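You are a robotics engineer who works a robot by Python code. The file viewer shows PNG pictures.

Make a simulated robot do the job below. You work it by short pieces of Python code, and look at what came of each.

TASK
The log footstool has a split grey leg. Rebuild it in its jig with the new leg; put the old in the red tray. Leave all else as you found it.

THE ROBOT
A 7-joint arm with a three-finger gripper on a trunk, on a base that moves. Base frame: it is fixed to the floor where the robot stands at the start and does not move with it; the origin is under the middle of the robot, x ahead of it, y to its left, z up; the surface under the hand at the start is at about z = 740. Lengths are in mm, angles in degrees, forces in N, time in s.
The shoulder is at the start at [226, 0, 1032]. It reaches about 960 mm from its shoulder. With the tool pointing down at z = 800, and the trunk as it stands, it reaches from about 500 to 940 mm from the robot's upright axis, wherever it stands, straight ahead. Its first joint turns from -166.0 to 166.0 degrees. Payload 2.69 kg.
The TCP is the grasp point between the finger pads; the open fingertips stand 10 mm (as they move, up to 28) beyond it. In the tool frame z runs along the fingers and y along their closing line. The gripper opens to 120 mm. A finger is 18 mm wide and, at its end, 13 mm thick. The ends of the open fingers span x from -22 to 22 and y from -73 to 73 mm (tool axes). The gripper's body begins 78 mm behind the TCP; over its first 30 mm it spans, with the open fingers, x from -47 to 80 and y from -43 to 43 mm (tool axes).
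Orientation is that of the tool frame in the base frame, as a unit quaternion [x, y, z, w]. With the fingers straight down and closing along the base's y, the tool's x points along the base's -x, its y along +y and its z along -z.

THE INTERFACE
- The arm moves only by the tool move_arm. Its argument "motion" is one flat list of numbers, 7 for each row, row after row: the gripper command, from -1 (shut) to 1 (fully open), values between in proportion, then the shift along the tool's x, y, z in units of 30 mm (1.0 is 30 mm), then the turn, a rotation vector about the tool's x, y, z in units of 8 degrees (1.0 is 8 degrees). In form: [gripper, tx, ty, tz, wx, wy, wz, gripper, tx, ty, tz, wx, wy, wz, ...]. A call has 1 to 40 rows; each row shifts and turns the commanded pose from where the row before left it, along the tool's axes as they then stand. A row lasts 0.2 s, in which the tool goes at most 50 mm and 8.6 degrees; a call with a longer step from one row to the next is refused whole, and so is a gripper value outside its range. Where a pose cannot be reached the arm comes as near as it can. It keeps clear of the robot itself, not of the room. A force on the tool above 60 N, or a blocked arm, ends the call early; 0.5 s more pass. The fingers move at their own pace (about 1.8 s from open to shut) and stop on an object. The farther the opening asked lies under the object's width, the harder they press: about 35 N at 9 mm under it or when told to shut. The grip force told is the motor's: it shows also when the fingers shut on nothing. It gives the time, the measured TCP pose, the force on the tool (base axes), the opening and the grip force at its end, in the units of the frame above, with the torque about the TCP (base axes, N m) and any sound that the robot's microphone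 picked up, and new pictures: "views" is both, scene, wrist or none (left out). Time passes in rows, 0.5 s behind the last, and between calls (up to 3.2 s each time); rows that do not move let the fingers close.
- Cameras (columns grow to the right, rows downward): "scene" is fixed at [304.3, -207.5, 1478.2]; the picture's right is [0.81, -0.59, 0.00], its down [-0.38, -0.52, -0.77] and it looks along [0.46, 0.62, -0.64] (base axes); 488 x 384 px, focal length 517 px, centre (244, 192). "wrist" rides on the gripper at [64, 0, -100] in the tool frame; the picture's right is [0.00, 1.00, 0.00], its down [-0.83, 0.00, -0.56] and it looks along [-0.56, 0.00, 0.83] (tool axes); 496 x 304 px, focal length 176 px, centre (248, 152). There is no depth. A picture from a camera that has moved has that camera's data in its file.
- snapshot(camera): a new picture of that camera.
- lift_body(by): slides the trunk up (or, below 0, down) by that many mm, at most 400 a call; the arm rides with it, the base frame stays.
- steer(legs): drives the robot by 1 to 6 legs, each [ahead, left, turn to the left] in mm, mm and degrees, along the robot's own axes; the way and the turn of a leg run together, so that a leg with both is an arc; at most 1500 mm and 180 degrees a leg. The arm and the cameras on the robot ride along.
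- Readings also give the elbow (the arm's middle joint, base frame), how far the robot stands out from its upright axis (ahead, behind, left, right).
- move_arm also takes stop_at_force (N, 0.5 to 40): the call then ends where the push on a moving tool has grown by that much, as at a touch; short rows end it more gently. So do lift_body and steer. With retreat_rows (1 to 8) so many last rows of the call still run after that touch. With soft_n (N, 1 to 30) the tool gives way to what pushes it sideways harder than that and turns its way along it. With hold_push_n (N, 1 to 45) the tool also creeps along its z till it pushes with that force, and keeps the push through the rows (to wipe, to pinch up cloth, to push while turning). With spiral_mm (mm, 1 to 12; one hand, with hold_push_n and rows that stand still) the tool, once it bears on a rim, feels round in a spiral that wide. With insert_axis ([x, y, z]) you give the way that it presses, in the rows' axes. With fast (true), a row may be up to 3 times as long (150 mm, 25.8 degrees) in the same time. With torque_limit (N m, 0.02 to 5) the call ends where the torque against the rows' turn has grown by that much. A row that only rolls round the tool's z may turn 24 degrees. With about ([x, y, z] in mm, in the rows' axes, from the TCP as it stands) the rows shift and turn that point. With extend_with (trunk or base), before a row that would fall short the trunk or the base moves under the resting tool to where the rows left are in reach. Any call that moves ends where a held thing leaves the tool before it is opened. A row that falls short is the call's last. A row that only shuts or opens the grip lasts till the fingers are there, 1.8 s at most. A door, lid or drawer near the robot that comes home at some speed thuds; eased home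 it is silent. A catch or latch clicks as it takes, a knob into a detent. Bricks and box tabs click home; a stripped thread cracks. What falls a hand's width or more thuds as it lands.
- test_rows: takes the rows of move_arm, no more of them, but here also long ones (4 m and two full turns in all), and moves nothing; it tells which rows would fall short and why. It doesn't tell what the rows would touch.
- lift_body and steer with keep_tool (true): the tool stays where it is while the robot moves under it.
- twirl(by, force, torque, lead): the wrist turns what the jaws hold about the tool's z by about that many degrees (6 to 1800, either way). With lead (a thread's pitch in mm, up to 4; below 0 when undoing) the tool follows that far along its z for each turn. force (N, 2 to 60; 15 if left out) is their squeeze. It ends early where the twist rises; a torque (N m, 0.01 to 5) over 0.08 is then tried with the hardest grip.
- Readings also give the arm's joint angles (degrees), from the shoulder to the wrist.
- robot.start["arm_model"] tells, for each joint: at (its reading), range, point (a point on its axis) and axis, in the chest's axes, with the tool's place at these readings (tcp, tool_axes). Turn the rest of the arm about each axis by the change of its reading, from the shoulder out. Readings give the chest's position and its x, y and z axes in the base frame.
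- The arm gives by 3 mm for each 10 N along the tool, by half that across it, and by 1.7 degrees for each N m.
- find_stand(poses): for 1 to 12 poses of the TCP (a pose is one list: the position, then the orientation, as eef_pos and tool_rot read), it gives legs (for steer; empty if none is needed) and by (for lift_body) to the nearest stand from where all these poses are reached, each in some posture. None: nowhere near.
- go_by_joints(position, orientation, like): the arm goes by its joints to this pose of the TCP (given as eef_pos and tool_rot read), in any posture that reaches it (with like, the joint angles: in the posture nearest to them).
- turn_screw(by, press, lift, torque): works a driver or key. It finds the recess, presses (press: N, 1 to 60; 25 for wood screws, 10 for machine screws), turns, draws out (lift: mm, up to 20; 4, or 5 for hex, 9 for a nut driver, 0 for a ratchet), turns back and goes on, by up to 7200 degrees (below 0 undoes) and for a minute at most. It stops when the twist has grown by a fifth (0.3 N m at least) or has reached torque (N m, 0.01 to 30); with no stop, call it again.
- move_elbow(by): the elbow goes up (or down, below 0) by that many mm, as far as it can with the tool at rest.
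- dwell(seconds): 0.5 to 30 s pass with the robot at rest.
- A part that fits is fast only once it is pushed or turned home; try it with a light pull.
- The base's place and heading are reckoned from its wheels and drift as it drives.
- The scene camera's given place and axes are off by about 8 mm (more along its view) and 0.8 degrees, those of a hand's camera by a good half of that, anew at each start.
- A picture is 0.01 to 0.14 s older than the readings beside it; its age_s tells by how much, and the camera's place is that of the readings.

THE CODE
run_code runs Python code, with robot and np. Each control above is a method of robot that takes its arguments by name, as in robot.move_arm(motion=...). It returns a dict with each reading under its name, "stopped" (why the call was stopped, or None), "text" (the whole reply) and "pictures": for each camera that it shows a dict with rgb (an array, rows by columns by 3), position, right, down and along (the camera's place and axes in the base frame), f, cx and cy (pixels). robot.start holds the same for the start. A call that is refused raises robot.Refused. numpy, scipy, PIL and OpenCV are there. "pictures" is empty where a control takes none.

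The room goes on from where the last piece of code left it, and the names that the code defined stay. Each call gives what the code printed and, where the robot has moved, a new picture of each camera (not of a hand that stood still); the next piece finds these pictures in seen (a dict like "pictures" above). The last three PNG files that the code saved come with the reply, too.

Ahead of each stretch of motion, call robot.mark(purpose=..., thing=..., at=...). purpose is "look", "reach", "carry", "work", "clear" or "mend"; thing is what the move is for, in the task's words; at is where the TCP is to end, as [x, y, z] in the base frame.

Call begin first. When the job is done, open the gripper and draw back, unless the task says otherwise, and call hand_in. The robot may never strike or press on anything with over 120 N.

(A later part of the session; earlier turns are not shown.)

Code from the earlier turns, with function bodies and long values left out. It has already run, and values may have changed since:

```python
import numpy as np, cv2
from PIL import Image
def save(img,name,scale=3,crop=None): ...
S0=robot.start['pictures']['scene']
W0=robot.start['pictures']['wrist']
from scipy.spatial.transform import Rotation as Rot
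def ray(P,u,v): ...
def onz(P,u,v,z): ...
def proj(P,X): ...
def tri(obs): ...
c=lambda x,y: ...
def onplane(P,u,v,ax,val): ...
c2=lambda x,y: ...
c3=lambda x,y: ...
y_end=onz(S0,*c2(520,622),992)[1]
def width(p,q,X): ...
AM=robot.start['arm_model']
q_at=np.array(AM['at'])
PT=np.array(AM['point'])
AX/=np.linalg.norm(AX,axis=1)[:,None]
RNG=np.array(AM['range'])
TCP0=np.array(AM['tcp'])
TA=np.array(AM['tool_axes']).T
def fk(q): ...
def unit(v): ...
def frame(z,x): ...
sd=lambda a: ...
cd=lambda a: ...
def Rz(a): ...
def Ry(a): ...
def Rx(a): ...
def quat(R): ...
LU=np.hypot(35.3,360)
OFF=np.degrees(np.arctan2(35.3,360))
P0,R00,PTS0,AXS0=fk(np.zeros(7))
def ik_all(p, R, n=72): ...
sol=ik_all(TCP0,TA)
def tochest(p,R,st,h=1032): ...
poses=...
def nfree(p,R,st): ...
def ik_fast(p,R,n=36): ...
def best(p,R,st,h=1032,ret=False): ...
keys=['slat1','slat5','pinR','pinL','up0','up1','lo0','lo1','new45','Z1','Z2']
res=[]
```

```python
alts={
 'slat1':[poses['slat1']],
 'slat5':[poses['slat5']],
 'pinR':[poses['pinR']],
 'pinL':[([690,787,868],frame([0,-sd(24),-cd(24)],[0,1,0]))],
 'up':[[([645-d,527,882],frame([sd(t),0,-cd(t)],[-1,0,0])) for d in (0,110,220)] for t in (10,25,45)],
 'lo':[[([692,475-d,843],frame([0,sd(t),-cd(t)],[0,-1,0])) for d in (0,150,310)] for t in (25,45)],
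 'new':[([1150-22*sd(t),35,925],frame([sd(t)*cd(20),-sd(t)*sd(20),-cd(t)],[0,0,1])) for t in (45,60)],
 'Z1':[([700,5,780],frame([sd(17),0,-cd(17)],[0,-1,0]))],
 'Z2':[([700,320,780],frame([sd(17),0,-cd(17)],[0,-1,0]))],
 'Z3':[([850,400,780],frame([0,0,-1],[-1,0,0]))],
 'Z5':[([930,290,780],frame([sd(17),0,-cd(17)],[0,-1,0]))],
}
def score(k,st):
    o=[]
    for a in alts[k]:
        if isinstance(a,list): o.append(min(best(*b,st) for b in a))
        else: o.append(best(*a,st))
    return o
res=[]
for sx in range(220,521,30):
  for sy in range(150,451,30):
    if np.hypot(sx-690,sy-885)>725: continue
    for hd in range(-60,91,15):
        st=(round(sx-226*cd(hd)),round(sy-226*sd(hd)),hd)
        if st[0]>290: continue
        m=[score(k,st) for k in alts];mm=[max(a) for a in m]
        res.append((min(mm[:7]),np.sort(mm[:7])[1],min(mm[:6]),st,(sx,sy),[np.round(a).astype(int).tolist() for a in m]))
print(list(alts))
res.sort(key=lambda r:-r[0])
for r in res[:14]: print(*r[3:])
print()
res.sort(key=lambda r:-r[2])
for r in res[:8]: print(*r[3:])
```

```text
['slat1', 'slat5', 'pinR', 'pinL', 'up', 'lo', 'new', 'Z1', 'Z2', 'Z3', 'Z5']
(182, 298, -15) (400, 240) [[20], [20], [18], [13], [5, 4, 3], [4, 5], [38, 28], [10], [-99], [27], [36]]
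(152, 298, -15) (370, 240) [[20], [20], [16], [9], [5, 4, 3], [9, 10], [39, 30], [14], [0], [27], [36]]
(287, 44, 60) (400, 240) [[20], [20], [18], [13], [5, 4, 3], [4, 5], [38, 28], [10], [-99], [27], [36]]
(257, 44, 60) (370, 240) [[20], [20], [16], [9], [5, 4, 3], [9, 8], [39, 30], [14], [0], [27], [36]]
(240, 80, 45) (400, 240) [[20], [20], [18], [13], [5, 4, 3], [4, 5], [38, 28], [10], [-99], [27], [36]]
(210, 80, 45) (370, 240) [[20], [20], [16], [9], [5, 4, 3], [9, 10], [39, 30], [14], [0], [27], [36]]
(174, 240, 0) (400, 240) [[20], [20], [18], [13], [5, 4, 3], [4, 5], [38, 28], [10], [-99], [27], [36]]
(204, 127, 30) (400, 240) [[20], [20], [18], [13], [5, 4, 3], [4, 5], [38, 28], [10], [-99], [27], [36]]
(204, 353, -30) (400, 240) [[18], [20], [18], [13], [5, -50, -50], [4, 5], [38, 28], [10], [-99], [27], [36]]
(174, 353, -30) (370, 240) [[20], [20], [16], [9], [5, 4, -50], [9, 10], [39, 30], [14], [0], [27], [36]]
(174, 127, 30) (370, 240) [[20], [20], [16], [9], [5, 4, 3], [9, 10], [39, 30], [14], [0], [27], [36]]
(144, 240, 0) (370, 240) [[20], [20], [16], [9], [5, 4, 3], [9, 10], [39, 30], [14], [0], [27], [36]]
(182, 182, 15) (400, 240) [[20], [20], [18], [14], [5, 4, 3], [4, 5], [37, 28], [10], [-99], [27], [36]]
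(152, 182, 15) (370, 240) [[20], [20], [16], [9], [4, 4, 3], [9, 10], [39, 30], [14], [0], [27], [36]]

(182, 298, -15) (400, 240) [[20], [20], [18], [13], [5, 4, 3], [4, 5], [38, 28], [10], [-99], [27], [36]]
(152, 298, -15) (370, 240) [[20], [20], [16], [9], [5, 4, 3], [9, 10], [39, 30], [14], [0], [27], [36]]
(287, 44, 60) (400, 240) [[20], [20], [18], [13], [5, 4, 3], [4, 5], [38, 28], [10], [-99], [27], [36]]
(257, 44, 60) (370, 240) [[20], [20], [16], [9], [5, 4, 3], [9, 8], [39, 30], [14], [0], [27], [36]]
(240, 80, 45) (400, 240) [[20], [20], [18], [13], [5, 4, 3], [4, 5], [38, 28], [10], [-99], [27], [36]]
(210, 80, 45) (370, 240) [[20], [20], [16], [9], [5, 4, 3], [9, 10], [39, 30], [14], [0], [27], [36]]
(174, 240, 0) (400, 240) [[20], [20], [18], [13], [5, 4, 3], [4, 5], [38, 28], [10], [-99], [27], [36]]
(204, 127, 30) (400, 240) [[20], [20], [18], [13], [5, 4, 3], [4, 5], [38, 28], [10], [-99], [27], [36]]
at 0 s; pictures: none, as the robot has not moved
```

```python
LOG={}
def show(r):
    print({k:r[k] for k in ('stopped','eef_pos','force','wrist_torque','opening','grip_force','joint angles','elbow','chest position') if k in r})
    for l in r['text'].split('\n'):
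        if any(w in l.lower() for w in ('sound','heard','short','stop','felt','spiral','click','thud')): print('  >',l)
robot.mark(purpose='reach',thing='log footstool',at=[820,182,1035])
r=robot.steer(legs=[[170,260,0]])
print(r['text'])
def snap(name,cams=('wrist','scene')):
    for cam in cams:
        s=robot.snapshot(camera=cam);LOG[name+'_'+cam[0]]=s['pictures'][cam]
    return s
s=snap('drive');print(s['text'])
save(LOG['drive_w']['rgb'],'a.png',3)
```

```text
time_s: 2.8
eef_pos: [827.7, 200.3, 1033.6]
tool_rot: [-0.003, 1.0, 0.001, 0.0]
force: [0.1, -0.6, -0.2]
wrist_torque: [0.03, -0.02, -0.02]
opening: 119.9
grip_force: 0.0
joint angles: [68.3, 110.4, -68.6, 105.5, -63.9, 103.7, -135.7]
elbow: [558.8, -21.1, 1168.9]
trunk travel left (down, up): [-609.0, 4.0]
robot x, y, heading: [176.6, 275.1, 0.1]
stands out: [700.0, 306.0, 306.0, 371.0]
chest position: [302.2, 274.2, 1032.8]
chest axes: [[1.0, 0.0072, 0.0004], [-0.0072, 1.0, 0.0005], [-0.0004, -0.0005, 1.0]]
taken
at 3 s; pictures: scene, wrist, a.png
```

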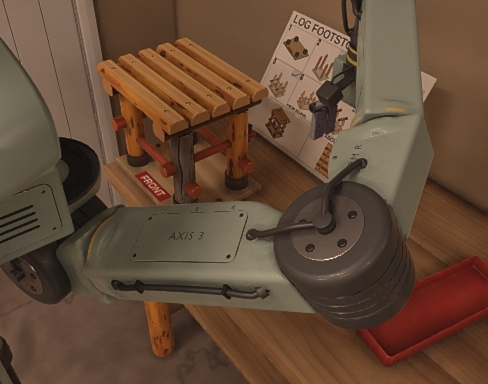

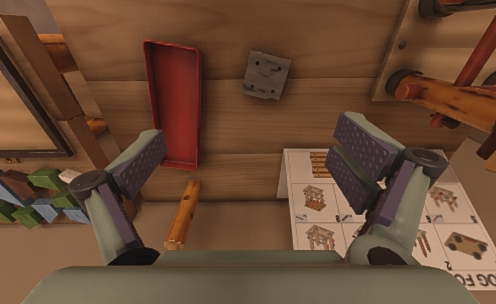

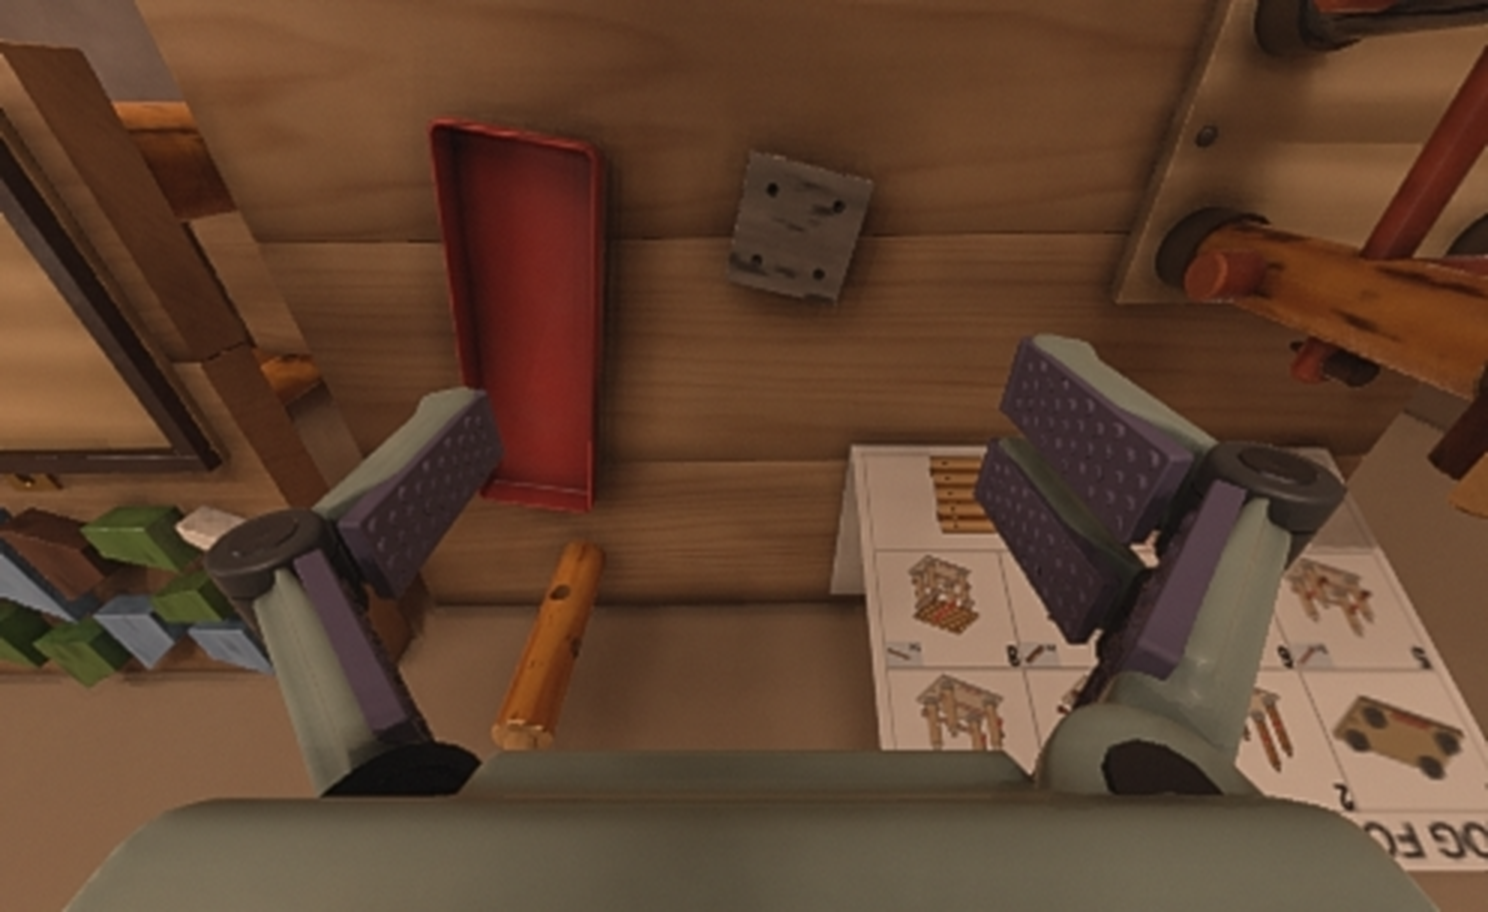

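```python
W1=LOG['drive_w'];print({a:b for a,b in W1.items() if a!='rgb'})
def gam(img,g=0.7): return (255*(np.asarray(img)/255.)**g).astype(np.uint8)
def zoom(P,crop,name,scale=None,pts=None,lines=None,g=0.75,grid=10):
    x0,y0,x1,y1=crop
    if scale is None: scale=int(min(1300/(x1-x0),1000/(y1-y0)))
    img=P['rgb'] if isinstance(P,dict) else P
    im=np.array(Image.fromarray(gam(img,g)).crop(crop).resize(((x1-x0)*scale,(y1-y0)*scale),Image.BICUBIC))
    T=lambda p:(int(round((p[0]-x0)*scale)),int(round((p[1]-y0)*scale)))
    if grid:
        for x in range(-(-x0//grid)*grid,x1,grid):
            cv2.line(im,T((x,y0)),(T((x,y0))[0],10),(255,255,255),1);cv2.putText(im,str(x),(T((x,y0))[0]+2,22),0,0.42,(255,255,255),1)
        for y in range(-(-y0//grid)*grid,y1,grid):
            cv2.line(im,T((x0,y)),(10,T((x0,y))[1]),(255,255,255),1);cv2.putText(im,str(y),(12,T((x0,y))[1]+4),0,0.42,(255,255,255),1)
    for L in (lines or []):
        L=np.asarray(L)
        if ((L-P['position'])@P['along']).min()<5: continue
        uv=proj(P,L);cv2.polylines(im,[np.array([T(p) for p in uv],np.int32)],False,(0,255,255),1,cv2.LINE_AA)
    for X in (pts if pts is not None else []):
        cv2.drawMarker(im,T(proj(P,X)),(0,255,0),cv2.MARKER_CROSS,9,1)
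    if name: Image.fromarray(im).save(name)
    print(name,'crop',crop,'scale',scale)
    return im
zoom(W1,(380,60,496,180),'a.png')
zoom(W1,(150,170,220,260),'b.png')
zoom(W1,(235,40,300,110),'c.png')
```

```text
{'position': array([ 763. ,  201.2, 1136.3]), 'right': array([-0.,  1.,  0.]), 'down': array([0.8, 0. , 0.6]), 'along': array([ 0.6,  0. , -0.8]), 'f': 175.6, 'cx': 248.0, 'cy': 152.0, 'age_s': 0.113}
a.png crop (380, 60, 496, 180) scale 8
b.png crop (150, 170, 220, 260) scale 11
c.png crop (235, 40, 300, 110) scale 14
at 3 s; pictures: a.png, b.png, c.png
```

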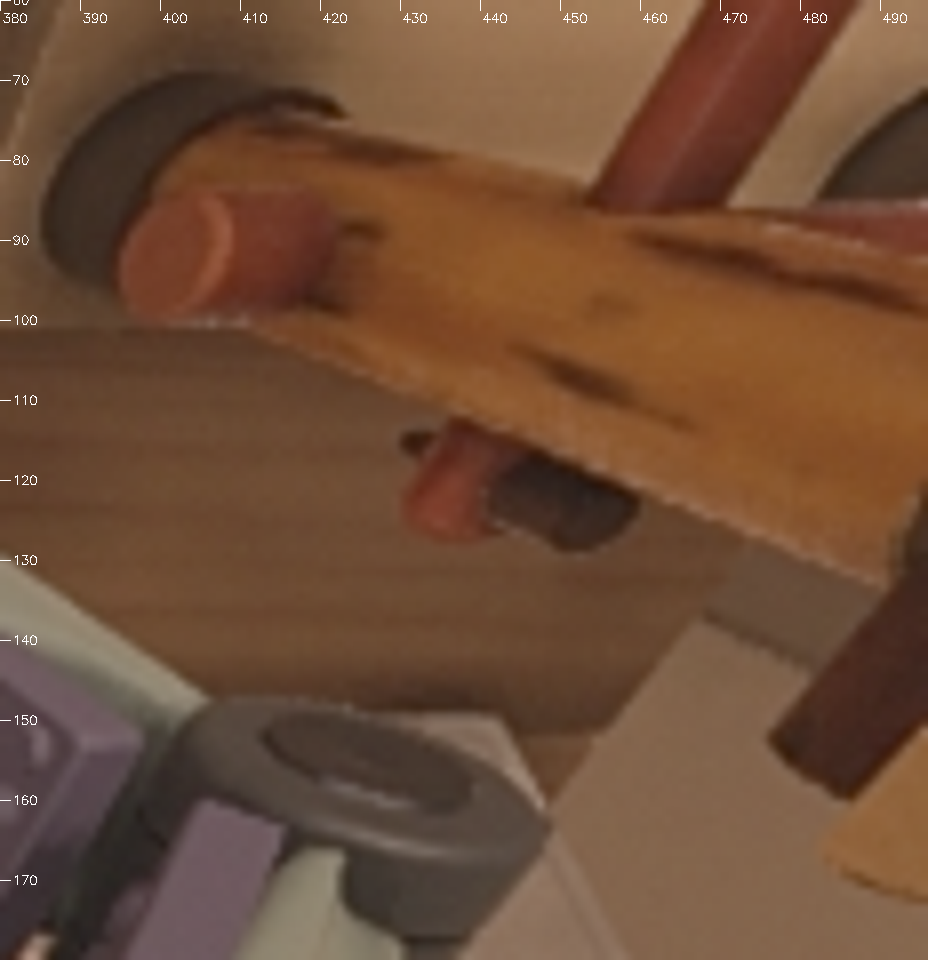

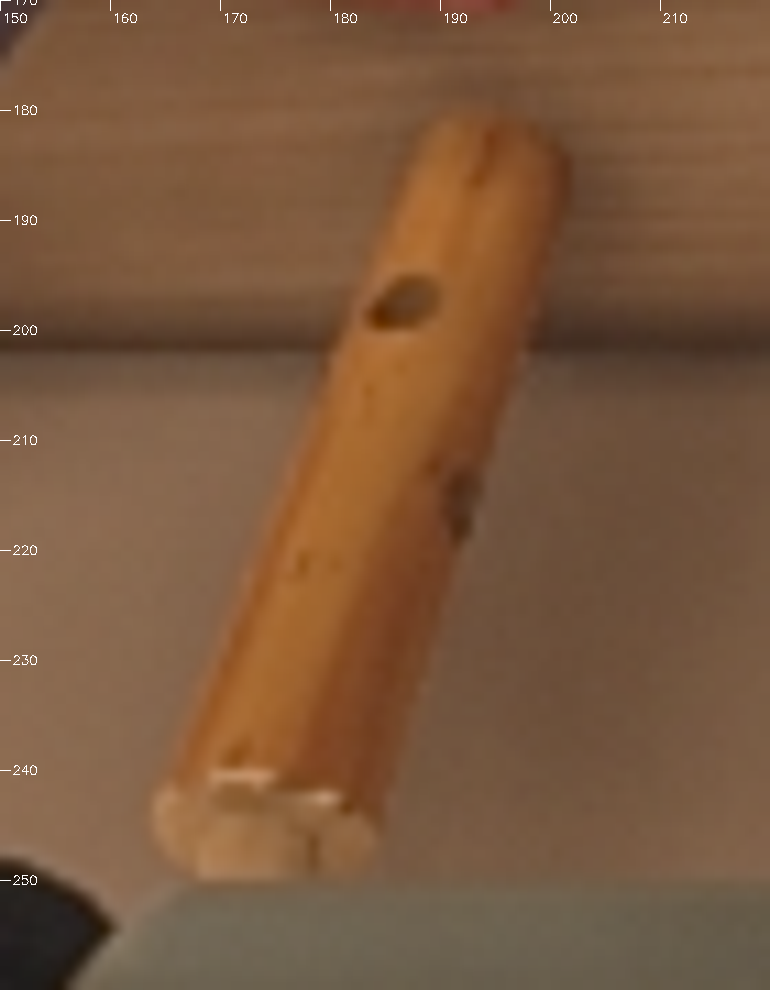

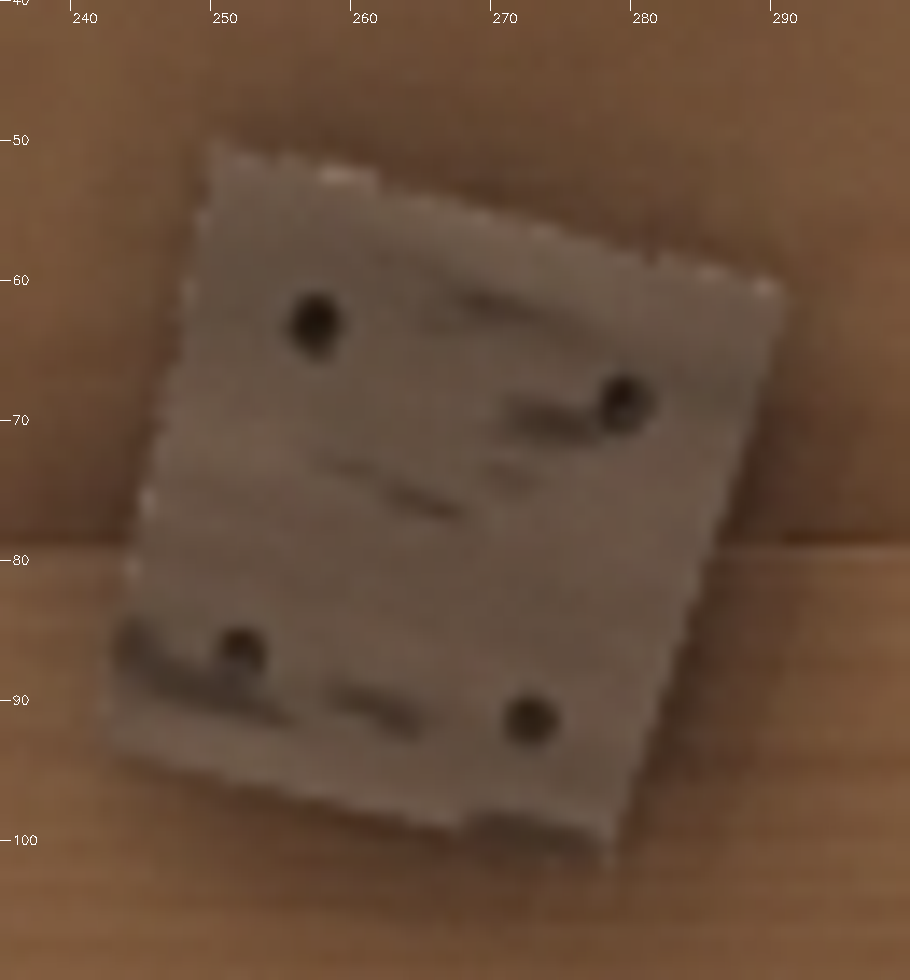

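```python
np.set_printoptions(precision=2,suppress=True,linewidth=160)
cb=lambda x,y:(280+x/6,220+y/6)
print('hole a',tri([(S0,*cb(218,293)),(W1,235+316/14,40+324/14)]))
print('hole b',tri([(S0,*cb(146,196)),(W1,235+625/14,40+404/14)]))
print('hole c',tri([(S0,*cb(341,248)),(W1,235+240/14,40+653/14)]))
print('hole d',tri([(S0,*cb(266,154)),(W1,235+531/14,40+720/14)]))
print('jig BR',tri([(S0,*c3(1415,777)),(W1,1122/3,301/3)]))
print('screw',tri([(S0,*c3(824,980)),(W1,1207/3,134/3),(W0,400+636/8,70+471/8)]))
print('headBR',tri([(S0,*c3(1260,525)),(W1,380+175/8,60+255/8),(W0,400+665/8,70+790/8)]))
print('pin top',tri([(S0,*c2(1255,775)),(W1,380+592/8,60+510/8)]))
print('pin tip',tri([(S0,*c3(1245,160)),(W1,380+408/8,60+442/8)]))
print('rung tip',tri([(S0,*c3(1325,50)),(W1,380+440/8,60+520/8)]))
print('newleg hole',tri([(W0,240+323/8,190+354/8),(W1,150+403/11,170+302/11)]))
print('newleg foot',onz(W1,194,186.5,740),onz(W0,240+305/8,190+250/8,740))
print('newleg top',onplane(W1,174,245.5,0,1140))
print('hole2',onplane(W1,191.8,216,1,58))
for n,p in [('tray',(432/3,122/3)),('tray',(600/3,146/3)),('tray',(593/3,510/3)),('tray',(482/3,497/3))]: print(n,onz(W1,*p,762))
for n,p in [('sheet',(851/3,447/3)),('sheet',(832/3,594/3)),('sheet',(1328/3,449/3)),('tableR',(135/3,0)),('tableBR',(437/3,603/3))]: print(n,onz(W1,*p,740))
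```

```text
hole a (array([803.13, 227.12, 750.76]), [array([4.8, 0.4]), array([ 3.4, -3.6])])
hole b (array([813.72, 272.57, 747.96]), [array([4.6, 0.7]), array([ 3.6, -3.3])])
hole c (array([846.33, 217.16, 753.68]), [array([ 5. , -0.2]), array([ 3. , -3.6])])
hole d (array([856.69, 262.19, 751.22]), [array([4.8, 0.1]), array([ 3.2, -3.3])])
jig BR (array([888.11, 509.93, 720.3 ]), [array([2.1, 1.6]), array([ 3.2, -0.6])])
screw (array([776.51, 512.85, 732.16]), [array([3.7, 1.3]), array([3.9, 0.4]), array([ 1.7, -2.4])])
headBR (array([849.02, 496.53, 801.86]), [array([3.6, 0.4]), array([3.7, 0.3]), array([ 0.8, -2.5])])
pin top (array([887.31, 561.06, 859.04]), [array([0.4, 1.3]), array([2.4, 0.7])])
pin tip (array([890.59, 566.03, 811.56]), [array([0.8, 1.6]), array([2.8, 0.4])])
rung tip (array([902.03, 561.21, 831.87]), [array([0.5, 1.2]), array([2.1, 0.5])])
newleg hole (array([1143.47,   33.93,  799.33]), [array([ 0.1, -0.2]), array([-0.1,  0.2])])
newleg foot [1159.32   37.11  740.  ] [1158.7    36.18  740.  ]
newleg top [1140.     47.12  934.95]
hole2 [1161.16   58.    845.84]
tray [774.1   14.24 762.  ]
tray [785.43 113.3  762.  ]
tray [1074.23   66.34  762.  ]
tray [1060.16  -31.44  762.  ]
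sheet [1017.1   299.96  740.  ]
sheet [1208.86  302.92  740.  ]
sheet [1014.55  728.26  740.  ]
tableR [ 717.38 -148.11  740.  ]
tableBR [1228.16 -134.77  740.  ]
at 3 s; pictures: none, as the robot has not moved
```

```python
from scipy.optimize import least_squares
VIEWS={'S':S0,'W0':W0,'W1':W1}
OBS={}   # name -> list of (view,u,v)
ZFIX={}
def ob(name,*a): OBS.setdefault(name,[]).extend(a)
ob('ha',('S',*cb(218,293)),('W1',235+316/14,40+324/14))
ob('hb',('S',*cb(146,196)),('W1',235+625/14,40+404/14))
ob('hc',('S',*cb(341,248)),('W1',235+240/14,40+653/14))
ob('hd',('S',*cb(266,154)),('W1',235+531/14,40+720/14))
ob('jigBR',('S',*c3(1415,777)),('W1',1122/3,301/3))
ob('screw',('S',*c3(824,980)),('W1',1207/3,134/3),('W0',400+636/8,70+471/8))
ob('headBR',('S',*c3(1260,525)),('W1',380+175/8,60+255/8),('W0',400+665/8,70+790/8))
ob('pintip',('S',*c3(1245,160)),('W1',380+408/8,60+442/8))
ob('nlhole',('W0',240+323/8,190+354/8),('W1',150+403/11,170+302/11))
cs=lambda x,y:(240+x/6,y/6)
ob('sheetFR',('S',*cs(730,1260)),('W1',851/3,447/3));ZFIX['sheetFR']=(741,2)
ob('sheetBR',('S',*cs(1072,1057)),('W1',832/3,594/3),('W0',1032/3,687/3));ZFIX['sheetBR']=(741,2)
def cam_apply(P,d):
    # d: 3 shift (camera axes) + 3 rotvec deg (camera axes)
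    M=np.stack([P['right'],P['down'],P['along']],1);U,_,Vt=np.linalg.svd(M);M=U@Vt
    M2=M@Rot.from_rotvec(np.radians(d[3:6])).as_matrix()
    Q=dict(P);Q['position']=P['position']+M@d[:3];Q['right'],Q['down'],Q['along']=M2.T;return Q
CAL={'s':np.zeros(6),'w':np.zeros(6),'o':np.zeros(3)}
def fixed(name,cal=None):
    cal=cal or CAL;P=VIEWS[name] if isinstance(name,str) else name
    if P['f']>400: return cam_apply(P,cal['s'])
    Q=cam_apply(P,cal['w'])
    if P is W0:
        R=Rz(cal['o'][2]);Q['position']=R@Q['position']+[cal['o'][0],cal['o'][1],0]
        for k in('right','down','along'):Q[k]=R@Q[k]
    return Q
PTS={}
def ba(verbose=True,extra=None):
    names=list(OBS)
    X0=[tri([(fixed(v),u,w) for v,u,w in OBS[n]])[0] if len(OBS[n])>1 else onz(fixed(OBS[n][0][0]),*OBS[n][0][1:],ZFIX[n][0]) for n in names]
    def f(x,det=False):
        cal={'s':x[:6],'w':x[6:12],'o':x[12:15]};C={v:fixed(v,cal) for v in VIEWS};r=[];D={}
        X=dict(zip(names,x[15:].reshape(-1,3)))
        for n in names:
            D[n]=[(v,np.round(proj(C[v],X[n])-[u,w],1).tolist()) for v,u,w in OBS[n]] if det else None
            for v,u,w in OBS[n]: r+=list((proj(C[v],X[n])-[u,w])/0.4)
            if n in ZFIX: r.append((X[n][2]-ZFIX[n][0])/ZFIX[n][1])
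        r+=list(x[:6]/[7,7,12,.7,.7,.7])+list(x[6:12]/[3,3,4,.4,.4,.4])+list(x[12:15]/[4,4,.3])
        if extra: r+=list(extra(cal,X))
        return D if det else np.array(r)
    s=least_squares(f,np.r_[CAL['s'],CAL['w'],CAL['o'],np.ravel(X0)],loss='soft_l1',f_scale=2,x_scale='jac')
    x=s.x;CAL.update({'s':x[:6],'w':x[6:12],'o':x[12:15]});D=f(x,True)
    for n,X in zip(names,x[15:].reshape(-1,3)):
        PTS[n]=X
        if verbose: print(n,X,D[n])
    sig=np.sqrt(np.diag(np.linalg.pinv(s.jac.T@s.jac)))[:15]
    print(CAL,'sig',sig)
ba()
S=fixed('S')
for p in [(298,1335),(1415,777)]: print('jig',onz(S,*c3(*p),752))
print('jigFL',onz(S,*c(187,803),752))
for p in [(487,517),(978,337),(171,260),(635,121)]: print('peg',onz(S,*c(*p),992))
```

```text
ha [806.98 221.05 760.29] [('S', [-0.0, -0.0]), ('W1', [-0.0, 0.0])]
hb [816.75 265.13 759.77] [('S', [-0.0, -0.0]), ('W1', [-0.0, 0.0])]
hc [850.65 211.64 761.07] [('S', [0.1, -0.0]), ('W1', [0.0, -0.0])]
hd [860.11 255.64 760.7 ] [('S', [0.0, 0.0]), ('W1', [0.0, -0.0])]
jigBR [878.94 479.98 754.79] [('S', [-0.4, -0.3]), ('W1', [-0.4, 0.0])]
screw [774.1  491.2  755.26] [('S', [0.1, 0.3]), ('W1', [0.2, 0.0]), ('W0', [0.0, 0.0])]
headBR [842.08 473.12 824.64] [('S', [0.0, -0.0]), ('W1', [0.1, -0.1]), ('W0', [-0.1, 0.1])]
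pintip [874.56 520.67 851.1 ] [('S', [0.1, 0.1]), ('W1', [0.1, 0.0])]
nlhole [1132.54   37.83  809.44] [('W0', [0.1, -0.2]), ('W1', [-0.0, 0.1])]
sheetFR [1016.47  300.65  739.94] [('S', [0.1, -0.3]), ('W1', [-0.1, -0.3])]
sheetBR [1210.08  303.55  741.15] [('S', [0.0, 0.2]), ('W1', [0.1, 0.2]), ('W0', [0.2, -0.0])]
{'s': array([ 4.27, -1.67, -1.17,  0.08,  0.67, -0.48]), 'w': array([ 0.35,  0.36, -3.45,  0.04, -0.01,  0.13]), 'o': array([2.65, 3.2 , 0.17])} sig [5.12 6.02 7.53 0.34 0.33 0.38 2.92 2.85 3.5  0.3  0.28 0.31 2.46 3.56 0.2 ]
jig [669.46 474.53 752.  ]
jig [881.17 481.24 752.  ]
jigFL [663.45 760.44 752.  ]
peg [684.   521.53 992.  ]
peg [873.79 527.61 992.  ]
peg [680.88 730.74 992.  ]
peg [870.81 735.9  992.  ]
at 3 s; pictures: none, as the robot has not moved
```

```python
ST=(176.6,274.5,0.1)
def rep(name,p,R,h=1032):
    pc,Rc=tochest(p,R,ST,h);r=ik_fast(pc,Rc,72)
    if r is None: print(name,'none');return
    Q,E,m,W,ps=r;m7=np.minimum(Q-RNG[:,0],RNG[:,1]-Q)[:,:6].min(1)
    ok=(m7>0)&(Q[:,5]>0)&(ps>0)&(ps<140)
    idx=np.where(ok)[0]
    if len(idx)==0: print(name,'no');return
    print(name)
    for i in idx[[0,len(idx)//2,-1]]: print('   ',ps[i],np.round(Q[i]),np.round(E[i]+[302,274,h]))
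for h in (1032,930):
  print('H',h)
  rep('slat+y',[682,626,1012],frame([sd(17),0,-cd(17)],[0,1,0]),h)
  rep('lay+y',[930,290,780],frame([sd(17),0,-cd(17)],[0,1,0]),h)
  rep('Z1+y',[700,5,780],frame([sd(17),0,-cd(17)],[0,1,0]),h)
  rep('lo0',[707,470,843],frame([0,sd(25),-cd(25)],[0,-1,0]),h)
  rep('lo1',[715,160,843],frame([0,sd(25),-cd(25)],[0,-1,0]),h)
  rep('up0',[660,520,882],frame([sd(25),0,-cd(25)],[-1,0,0]),h)
  rep('up1',[500,520,882],frame([sd(25),0,-cd(25)],[-1,0,0]),h)
  rep('pinL',[702,780,868],frame([0,-sd(24),-cd(24)],[0,1,0]),h)
  rep('pinR',[877,524,905],frame([0,0,-1],[1,0,0]),h)
```

```text
H 1032
slat+y
    70.0 [  6. 120. -76. 113. -73.  96.  20.] [ 711.  277. 1220.]
    80.0 [  3. 112. -72. 113. -78. 104.  22.] [ 733.  288. 1178.]
    90.0 [  0. 104. -67. 113. -83. 112.  23.] [ 748.  305. 1135.]
lay+y
    45.0 [  43.  124. -122.  112.  -83.   42.  -26.] [ 649.   84. 1216.]
    90.0 [  54.   88.  -93.  112. -107.   79.  -30.] [ 640.    2. 1019.]
    135.0 [  47.   52.  -64.  112. -135.  111.  -49.] [626.  83. 821.]
Z1+y
    50.0 [ 107.  124. -113.  132.  -83.   36.  -72.] [ 341.  -29. 1221.]
    95.0 [ 116.   84.  -92.  132. -101.   76.  -73.] [275. -62. 991.]
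    135.0 [ 111.   47.  -73.  132. -118.  111.  -85.] [335.   8. 796.]
lo0
    60.0 [ 51. 120. -97. 139. -69.  39. 168.] [ 626.   50. 1206.]
    100.0 [ 51.  82. -82. 139. -88.  76. 177.] [654.  18. 988.]
    135.0 [  41.   51.  -66.  139. -101.  108.  175.] [639. 108. 815.]
lo1
    55.0 [  96.  123. -103.  128.  -41.   54.   97.] [ 406.  -35. 1220.]
    95.0 [ 98.  87. -84. 128. -67.  84. 120.] [ 385.  -87. 1017.]
    130.0 [ 90.  57. -66. 128. -82. 114. 128.] [435. -35. 847.]
up0
    60.0 [ 18. 122. -87. 142. -89.  81. -53.] [ 702.  212. 1225.]
    80.0 [ 16. 103. -81. 142. -95. 100. -54.] [ 747.  210. 1120.]
    95.0 [  14.   89.  -77.  142. -101.  114.  -56.] [ 760.  223. 1036.]
up1 none
pinL
    30.0 [ -49.  117. -146.   54.  -37.   94.  -12.] [ 608.  537. 1172.]
    55.0 [ -40.  109. -120.   54.  -58.  103.   -4.] [ 647.  520. 1133.]
    80.0 [-36.  98. -97.  54. -79. 113.   0.] [ 668.  514. 1080.]
pinR
    55.0 [  18.  123. -107.   93.  -57.   74.   66.] [ 705.  214. 1219.]
    85.0 [ 20. 101. -85.  93. -78.  94.  74.] [ 745.  187. 1106.]
    110.0 [ 16.  84. -68.  93. -95. 112.  75.] [ 757.  208. 1007.]
H 930
slat+y
    75.0 [  4. 123. -67. 101. -69. 108.  14.] [ 699.  288. 1136.]
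    80.0 [  2. 119. -65. 101. -72. 111.  16.] [ 710.  297. 1119.]
    80.0 [  2. 119. -65. 101. -72. 111.  16.] [ 710.  297. 1119.]
lay+y
    55.0 [  53.  124. -103.  111.  -76.   57.  -34.] [ 613.   53. 1124.]
    90.0 [ 54.  95. -82. 111. -97.  86. -32.] [640.   4. 968.]
    125.0 [  45.   68.  -61.  111. -118.  114.  -41.] [664.  55. 811.]
Z1+y
    60.0 [118. 122. -91. 131. -68.  52. -81.] [ 288.  -11. 1121.]
    95.0 [115.  90. -77. 131. -86.  83. -73.] [281. -67. 941.]
    130.0 [ 103.   61.  -59.  131. -101.  115.  -75.] [360. -48. 771.]
lo0
    65.0 [ 58. 120. -77. 135. -53.  53. 163.] [ 593.   31. 1118.]
    100.0 [ 48.  90. -66. 135. -73.  82. 179.] [667.  28. 942.]
    135.0 [  30.   62.  -48.  135.  -86.  114. -175.] [701. 131. 784.]
lo1
    65.0 [102. 120. -84. 124. -37.  71. 104.] [ 370.  -36. 1114.]
    95.0 [ 97.  94. -71. 124. -54.  90. 122.] [394. -86. 968.]
    125.0 [ 85.  71. -55. 124. -66. 113. 136.] [463. -68. 829.]
up0
    65.0 [ 24. 122. -68. 136. -75.  92. -63.] [ 689.  183. 1131.]
    80.0 [ 18. 109. -65. 136. -81. 106. -60.] [ 731.  202. 1061.]
    90.0 [ 14. 101. -62. 136. -84. 115. -59.] [ 750.  222. 1013.]
up1
    65.0 [ -3. 121. -61. 143. -62. 103. -30.] [ 701.  321. 1128.]
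    70.0 [ -6. 117. -61. 143. -63. 107. -27.] [ 712.  336. 1106.]
    75.0 [ -8. 112. -60. 143. -64. 111. -25.] [ 720.  351. 1084.]
pinL
    30.0 [ -50.  123. -145.   47.  -36.  106.  -15.] [ 592.  530. 1100.]
    45.0 [ -45.  119. -128.   47.  -48.  110.  -11.] [ 615.  523. 1083.]
    60.0 [ -41.  113. -113.   47.  -60.  114.   -7.] [ 633.  520. 1061.]
pinR
    65.0 [ 19. 122. -93.  86. -58.  90.  66.] [ 701.  206. 1121.]
    85.0 [ 18. 109. -78.  86. -72. 102.  72.] [ 734.  201. 1053.]
    100.0 [ 15.  99. -68.  86. -82. 112.  74.] [ 752.  213. 1000.]
at 3 s; pictures: none, as the robot has not moved
```

```python
def circ(c_,n,r,N=32):
    n=unit(n);a=unit(np.cross(n,[0.3,0.5,0.81]));b=np.cross(n,a);t=np.linspace(0,360,N+1)
    return np.array(c_)+r*(cd(t)[:,None]*a+sd(t)[:,None]*b)
def cyl(P,A,B,r):
    A=np.array(A,float);B=np.array(B,float);n=unit(B-A);v=P['position']-A;v=v-n*(v@n);d=np.linalg.norm(v);v/=d;w=np.cross(n,v)
    L=[circ(A,n,r),circ(B,n,r)]
    if d>r:
        k=r/d
        for s in(1,-1):
            o=r*(k*v+s*np.sqrt(1-k*k)*w);L.append(np.array([A+o,B+o]))
    return L
M=dict(cx=776.5,cy=625,yaw=1.7,a=67.5,b=104.5,r=22.5,zj=754,zl=825,zu=864,zt=945,rh=14.7,lh=26,pin=35,pr=7,ph=20,tip=50,zs=992)
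def SP(x,y,z,m=None):
    m=m or M;return Rz(m['yaw'])@np.array([x,y,0.])+[m['cx'],m['cy'],z]
def model(P,m=None,parts='all'):
    m=m or M;a,b=m['a'],m['b'];L=[]
    for sx in(-1,1):
        for sy in(-1,1):
            L+=cyl(P,SP(sx*a,sy*b,m['zj']+26),SP(sx*a,sy*b,m['zt']),m['r'])
            L+=cyl(P,SP(sx*a,sy*b,m['zj']),SP(sx*a,sy*b,m['zj']+26),26.3)
    for s in(-1,1):
        L+=cyl(P,SP(s*a,-b-m['r']-m['lh'],m['zl']),SP(s*a,-b-m['r'],m['zl']),m['rh'])
        L+=cyl(P,SP(s*a,-b,m['zl']),SP(s*a,b+m['tip'],m['zl']),8)
        L+=cyl(P,SP(-a-m['r']-m['lh'],s*b,m['zu']),SP(-a-m['r'],s*b,m['zu']),m['rh'])
        L+=cyl(P,SP(-a,s*b,m['zu']),SP(a+m['tip'],s*b,m['zu']),8)
        L+=cyl(P,SP(a+m['pin'],s*b,m['zu']+8),SP(a+m['pin'],s*b,m['zu']+8+m['ph']),m['pr'])
        L+=cyl(P,SP(s*a,b+m['pin'],m['zl']+8),SP(s*a,b+m['pin'],m['zl']+8+m['ph']),m['pr'])
    return L
S=fixed('S');Wf=fixed('W1')
zoom(S,(105,100,275,225),'a.png',lines=model(S))
zoom(Wf,(370,0,496,140),'b.png',lines=model(Wf))
```

```text
a.png crop (105, 100, 275, 225) scale 7
b.png crop (370, 0, 496, 140) scale 7
at 3 s; pictures: a.png, b.png
```

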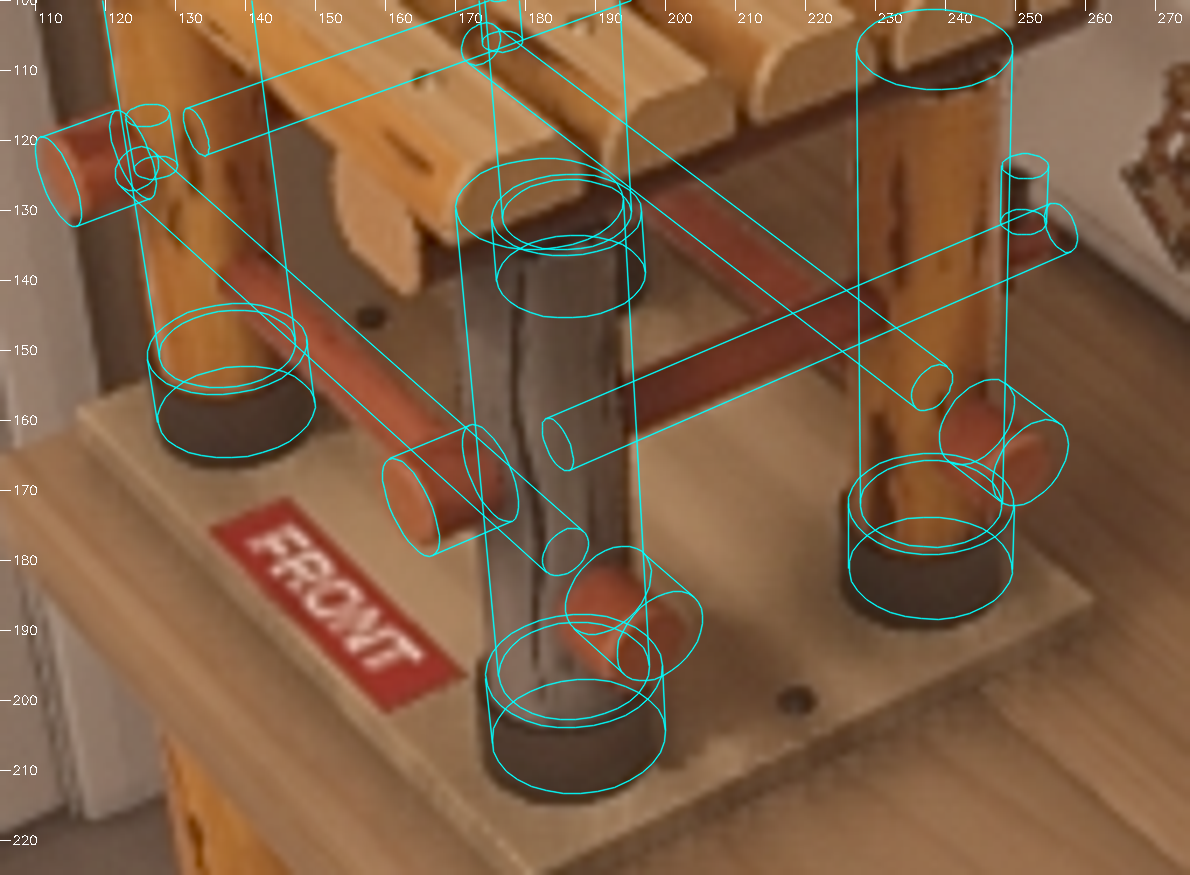

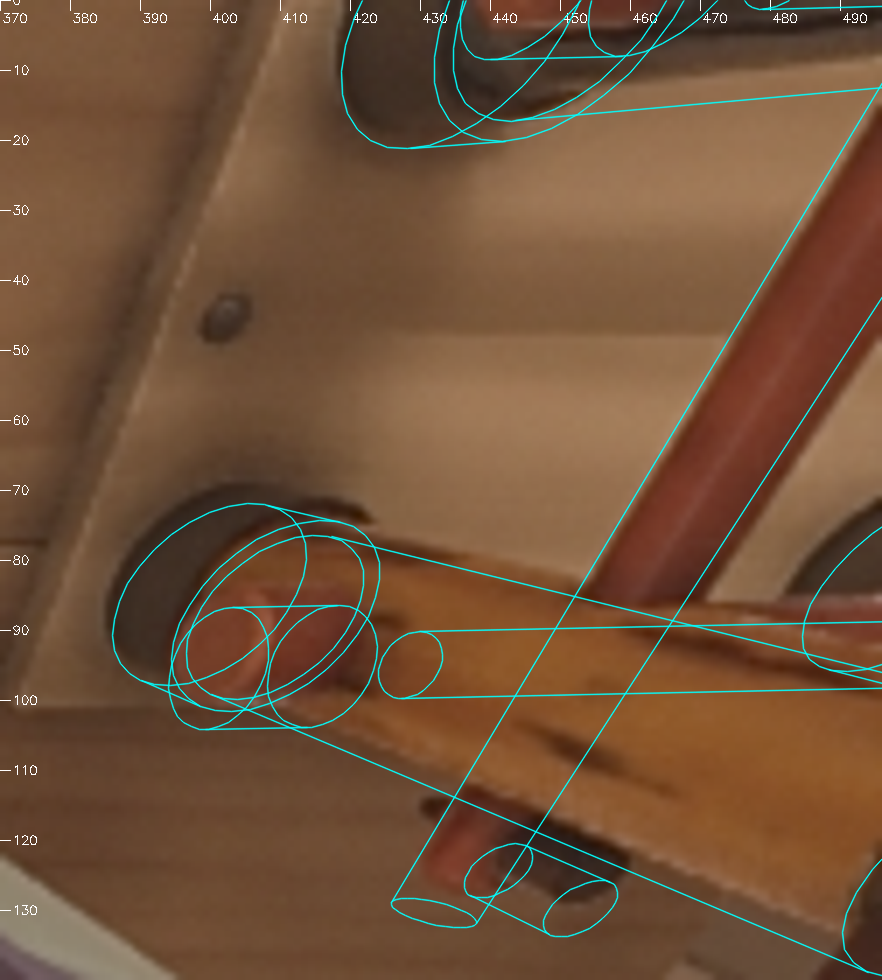

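```python
def best2(p,R,sh,h):
    st=(sh[0]-226,sh[1],0)
    pc,Rc=tochest(p,R,st,h);r=ik_fast(pc,Rc,72)
    if r is None: return -99
    Q,E,m,W,ps=r;m=m.copy();m[(Q[:,5]<0)|(ps>100)]=-60
    return int(m.max())
def lean(az,t):  # hand leans toward azimuth az by t, camera on that side
    d=np.array([cd(az),sd(az),0]);return frame(-d*sd(t)+[0,0,-cd(t)],d)
def tip(p,R,s=21): return np.array(p)-R[:,2]*s
T={'pinL':[(tip([704,764,840],lean(112,27),27),lean(112,27))],
   'up':[(tip([675-d,517,864],lean(181,25)),lean(181,25)) for d in (0,55,110,165,220)],
   'up40':[(tip([675-d,517,864],lean(181,40)),lean(181,40)) for d in (0,55,110,165,220)],
   'lo':[(tip([711,478-d,825],lean(271,25)),lean(271,25)) for d in (0,100,200,300)],
   'lo40':[(tip([711,478-d,825],lean(271,40)),lean(271,40)) for d in (0,100,200,300)],
   'new':[(tip([1158,37,900],lean(165,45),10),lean(165,45))],
   'new30':[(tip([1158,37,925],lean(165,30),10),lean(165,30))],
   'Z2':[([700,320,780],frame([sd(17),0,-cd(17)],[0,1,0]))],
   'Z1':[([700,5,780],frame([sd(17),0,-cd(17)],[0,1,0]))]}
print(list(T))
for sh in [(402,274),(402,240),(402,210),(370,240),(370,210),(340,270),(340,240),(340,220),(310,260),(310,240),(280,280)]:
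    print(sh,[[min(best2(*a,sh,h) for a in T[k]) for h in (1032,950,870)] for k in T])
```

```text
['pinL', 'up', 'up40', 'lo', 'lo40', 'new', 'new30', 'Z2', 'Z1']
(402, 274) [[13, 6, 0], [-99, 1, 1], [-99, -99, -4], [4, 6, 6], [7, 8, 13], [31, 27, 21], [17, 11, -99], [-99, -99, -99], [14, 15, 18]]
(402, 240) [[13, 7, 0], [1, 6, 0], [0, 0, -3], [0, 3, 4], [7, 8, 11], [34, 30, 23], [22, 16, 7], [-99, -99, 0], [9, 10, 14]]
(402, 210) [[9, -99, -99], [6, 7, 1], [5, 0, -3], [-2, 0, 0], [6, 6, 6], [37, 30, 24], [25, 20, 12], [-99, -99, 2], [6, 6, 11]]
(370, 240) [[13, 6, -99], [1, 6, 1], [0, 0, -2], [5, 5, 5], [12, 14, 13], [32, 27, 21], [14, 6, -99], [0, 1, 5], [14, 14, 18]]
(370, 210) [[-99, -99, -99], [7, 7, 2], [5, 0, -3], [1, 4, 4], [12, 11, 11], [34, 29, 23], [19, 12, -99], [2, 2, 7], [10, 11, 15]]
(340, 270) [[13, 8, 1], [-99, 2, 2], [-99, -99, -1], [11, 11, 10], [18, 19, 18], [25, 19, 11], [-99, -99, -99], [4, 4, 9], [21, 22, 26]]
(340, 240) [[11, -99, -99], [1, 6, 3], [0, 1, -2], [9, 9, 8], [18, 16, 15], [28, 23, 16], [-99, -99, -99], [5, 6, 10], [18, 18, 22]]
(340, 220) [[-99, -99, -99], [5, 7, 3], [4, 1, -3], [6, 7, 7], [16, 15, 14], [30, 25, 18], [-99, -99, -99], [6, 7, 11], [16, 16, 20]]
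(310, 260) [[12, 5, -99], [-99, 4, 4], [-99, 0, -1], [14, 13, 12], [24, 20, 19], [17, 10, -99], [-99, -99, -99], [9, 10, 14], [25, 25, 27]]
(310, 240) [[-99, -99, -99], [2, 7, 4], [0, 3, -2], [11, 11, 11], [21, 20, 17], [22, 15, -99], [-99, -99, -99], [10, 11, 15], [22, 23, 26]]
(280, 280) [[14, 7, -99], [-99, 2, 4], [-99, -99, 0], [19, 18, 16], [29, 24, 23], [-99, -99, -99], [-99, -99, -99], [14, 15, 18], [32, 32, 27]]
at 3 s; pictures: none, as the robot has not moved
```

```python
from scipy.spatial.transform import Slerp
STATE={}
def upd(r):
    STATE['r']=r;STATE['p']=np.array(r['eef_pos'],float);STATE['R']=Rot.from_quat(r['tool_rot']).as_matrix();return r
def gval(w): return float(np.clip(w/60-1,-1,1))
def plan(p0,R0,wps,w0,v=40,wv=7.5,rnd=30,ease=2):
    # wps: list of (p,R or None,width or None); returns list of (p,R,w)
    Ps=[np.array(p0,float)];Rs=[R0];Ws=[w0]
    for a in wps:
        Ps.append(np.array(a[0],float));Rs.append(a[1] if len(a)>1 and a[1] is not None else Rs[-1]);Ws.append(a[2] if len(a)>2 and a[2] is not None else Ws[-1])
    T=[0]
    for i in range(1,len(Ps)):
        ang=np.degrees(Rot.from_matrix(Rs[i-1].T@Rs[i]).magnitude())
        T.append(T[-1]+max(np.linalg.norm(Ps[i]-Ps[i-1])/v,ang/wv,1e-3))
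    T=np.array(T);Ps=np.array(Ps);sl=Slerp(T,Rot.from_matrix(np.array(Rs)))
    n=max(1,int(np.ceil(T[-1]+(ease if T[-1]>1.0 else 0))))
    sp=np.array([min(1,(i+1)/(ease+1),(n-i)/(ease+1)) for i in range(n)]);ts=np.cumsum(sp)/sp.sum()*T[-1];ts[-1]=T[-1]
    lin=lambda t:np.array([np.interp(t,T,Ps[:,k]) for k in range(3)])
    out=[]
    for t in ts:
        h=min(rnd/v,t,T[-1]-t)
        p=np.mean([lin(t+e*h) for e in np.linspace(-1,1,9)],0)
        out.append((p,sl(min(t,T[-1])).as_matrix(),np.interp(t,T,Ws)))
    return out
def torows(p0,R0,seq):
    rows=[];p,R=np.array(p0,float),R0
    for q,Q,w in seq:
        rows+= [gval(w)]+list(R.T@(q-p)/30)+list(np.degrees(Rot.from_matrix(R.T@Q).as_rotvec())/8);p,R=q,Q
    return [float(x) for x in rows]
def go(wps,v=40,wv=7.5,rnd=30,ease=2,hold=0,test=False,w0=None,name=None,quiet=False,src='cmd',**kw):
    p0,R0=(STATE['cp'],STATE['cR']) if src=='cmd' else (STATE['p'],STATE['R'])
    seq=plan(p0,R0,wps,STATE['w'] if w0 is None else w0,v,wv,rnd,ease);seq+=[seq[-1]]*hold
    if test:
        t=robot.test_rows(motion=torows(p0,R0,seq[:40]));print(len(seq),t['text']);return
    while seq:
        part,seq=seq[:40],seq[40:]
        r=upd(robot.move_arm(motion=torows(p0,R0,part),**kw));p0,R0,STATE['w']=part[-1]
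        STATE['cp'],STATE['cR']=p0,R0
        if r['stopped']: STATE['cp'],STATE['cR']=STATE['p'],STATE['R'];break
    if not quiet:
        print('pos',STATE['p'],'err',STATE['p']-p0,'rot err',np.degrees(Rot.from_matrix(STATE['R']@R0.T).as_rotvec()),'F',r['force'],'T',r['wrist_torque'],'open',r['opening'],r['grip_force'],'stop',r['stopped'])
        print('   q',r['joint angles'],'elbow',r['elbow'],'chest z',r['chest position'][2],'base',r['robot x, y, heading'])
    known=('time_s','eef_pos','tool_rot','force:','wrist_torque','opening','grip_force','joint angles','elbow','trunk travel','robot x','stands out','chest ')
    for l in r['text'].split('\n'):
        if not l.startswith(known) and l.strip(): print('  >',l)
    if name: shot(name)
    return r
POSE={}
def shot(name):
    for cam in('wrist','scene'): LOG[name+'_'+cam[0]]=robot.snapshot(camera=cam)['pictures'][cam]
    VIEWS[name]=LOG[name+'_w'];POSE[name]=(STATE['p'].copy(),STATE['R'].copy(),STATE['r']['opening'])
robot.mark(purpose='reach',thing='log footstool',at=[787,167,1034])
r=upd(robot.steer(legs=[[-40,-33,0]]));print(r['text'])
STATE['cp'],STATE['cR'],STATE['w']=STATE['p'],STATE['R'],120
shot('W2')
R_slat=Rz(1.7)@frame([sd(17),0,-cd(17)],[0,1,0])
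Rmid=Rz(-35)@frame([0,0,-1],[-1,0,0])
go([([760,420,1070],Rmid,90),([668,626,1065],R_slat,52)],test=True)
```

```text
time_s: 4.0
eef_pos: [786.7, 167.6, 1034.9]
tool_rot: [-0.003, 1.0, 0.001, 0.0]
force: [-0.7, 0.7, -0.1]
wrist_torque: [0.03, -0.05, 0.04]
opening: 119.9
grip_force: 0.0
joint angles: [68.3, 110.4, -68.6, 105.5, -63.9, 103.6, -135.7]
elbow: [519.4, -53.3, 1171.2]
trunk travel left (down, up): [-609.0, 4.0]
robot x, y, heading: [133.0, 238.0, 0.1]
stands out: [700.0, 306.0, 306.0, 370.0]
chest position: [261.5, 242.3, 1032.5]
chest axes: [[1.0, 0.0071, 0.0004], [-0.0071, 1.0, 0.0002], [-0.0004, -0.0002, 1.0]]
16 every row is in reach
at 4 s; pictures: scene, wrist
```

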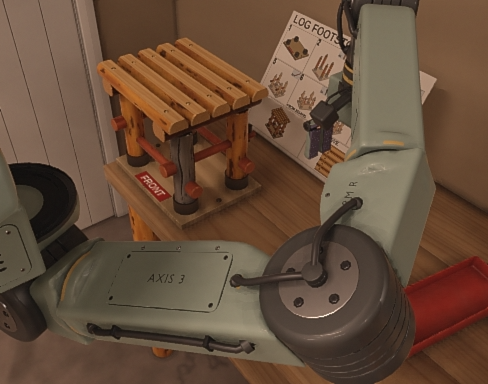

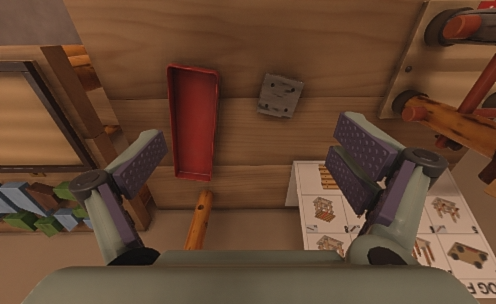

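```python
robot.mark(purpose='reach',thing='front seat slat',at=[668,626,1062])
go([([745,480,1070],Rmid,80)],name='W3')
go([([668,626,1062],R_slat,52)],name='W4')
save(gam(LOG['W3_w']['rgb'],.8),'a.png',3);save(gam(LOG['W4_w']['rgb'],.8),'b.png',3)
```

```text
pos [ 745.9  479.8 1069.9] err [ 0.9 -0.2 -0.1] rot err [-0.11  0.03 -0.02] F [0.6, -0.9, 0.7] T [0.01, -0.01, 0.0] open 84.6 0.1 stop None
   q [24.4, 115.5, -69.9, 97.9, -61.1, 104.3, -62.8] elbow [667.8, 143.7, 1200.1] chest z 1032.9 base [132.7, 237.7, 0.1]
  > joints allow a turn about the tool's z of: [240.0, -110.0]
pos [ 665.6  624.8 1061.5] err [-2.4 -1.2 -0.5] rot err [-0.12  0.08  0.17] F [-0.4, -0.3, -0.6] T [0.0, -0.02, -0.03] open 52.4 0.1 stop None
   q [0.0, 117.9, -73.4, 100.5, -75.9, 103.6, 12.5] elbow [676.3, 281.1, 1209.8] chest z 1032.3 base [132.7, 237.7, 0.1]
  > joints allow a turn about the tool's z of: [160.0, -180.0]
at 9 s; pictures: scene, wrist, a.png, b.png
```

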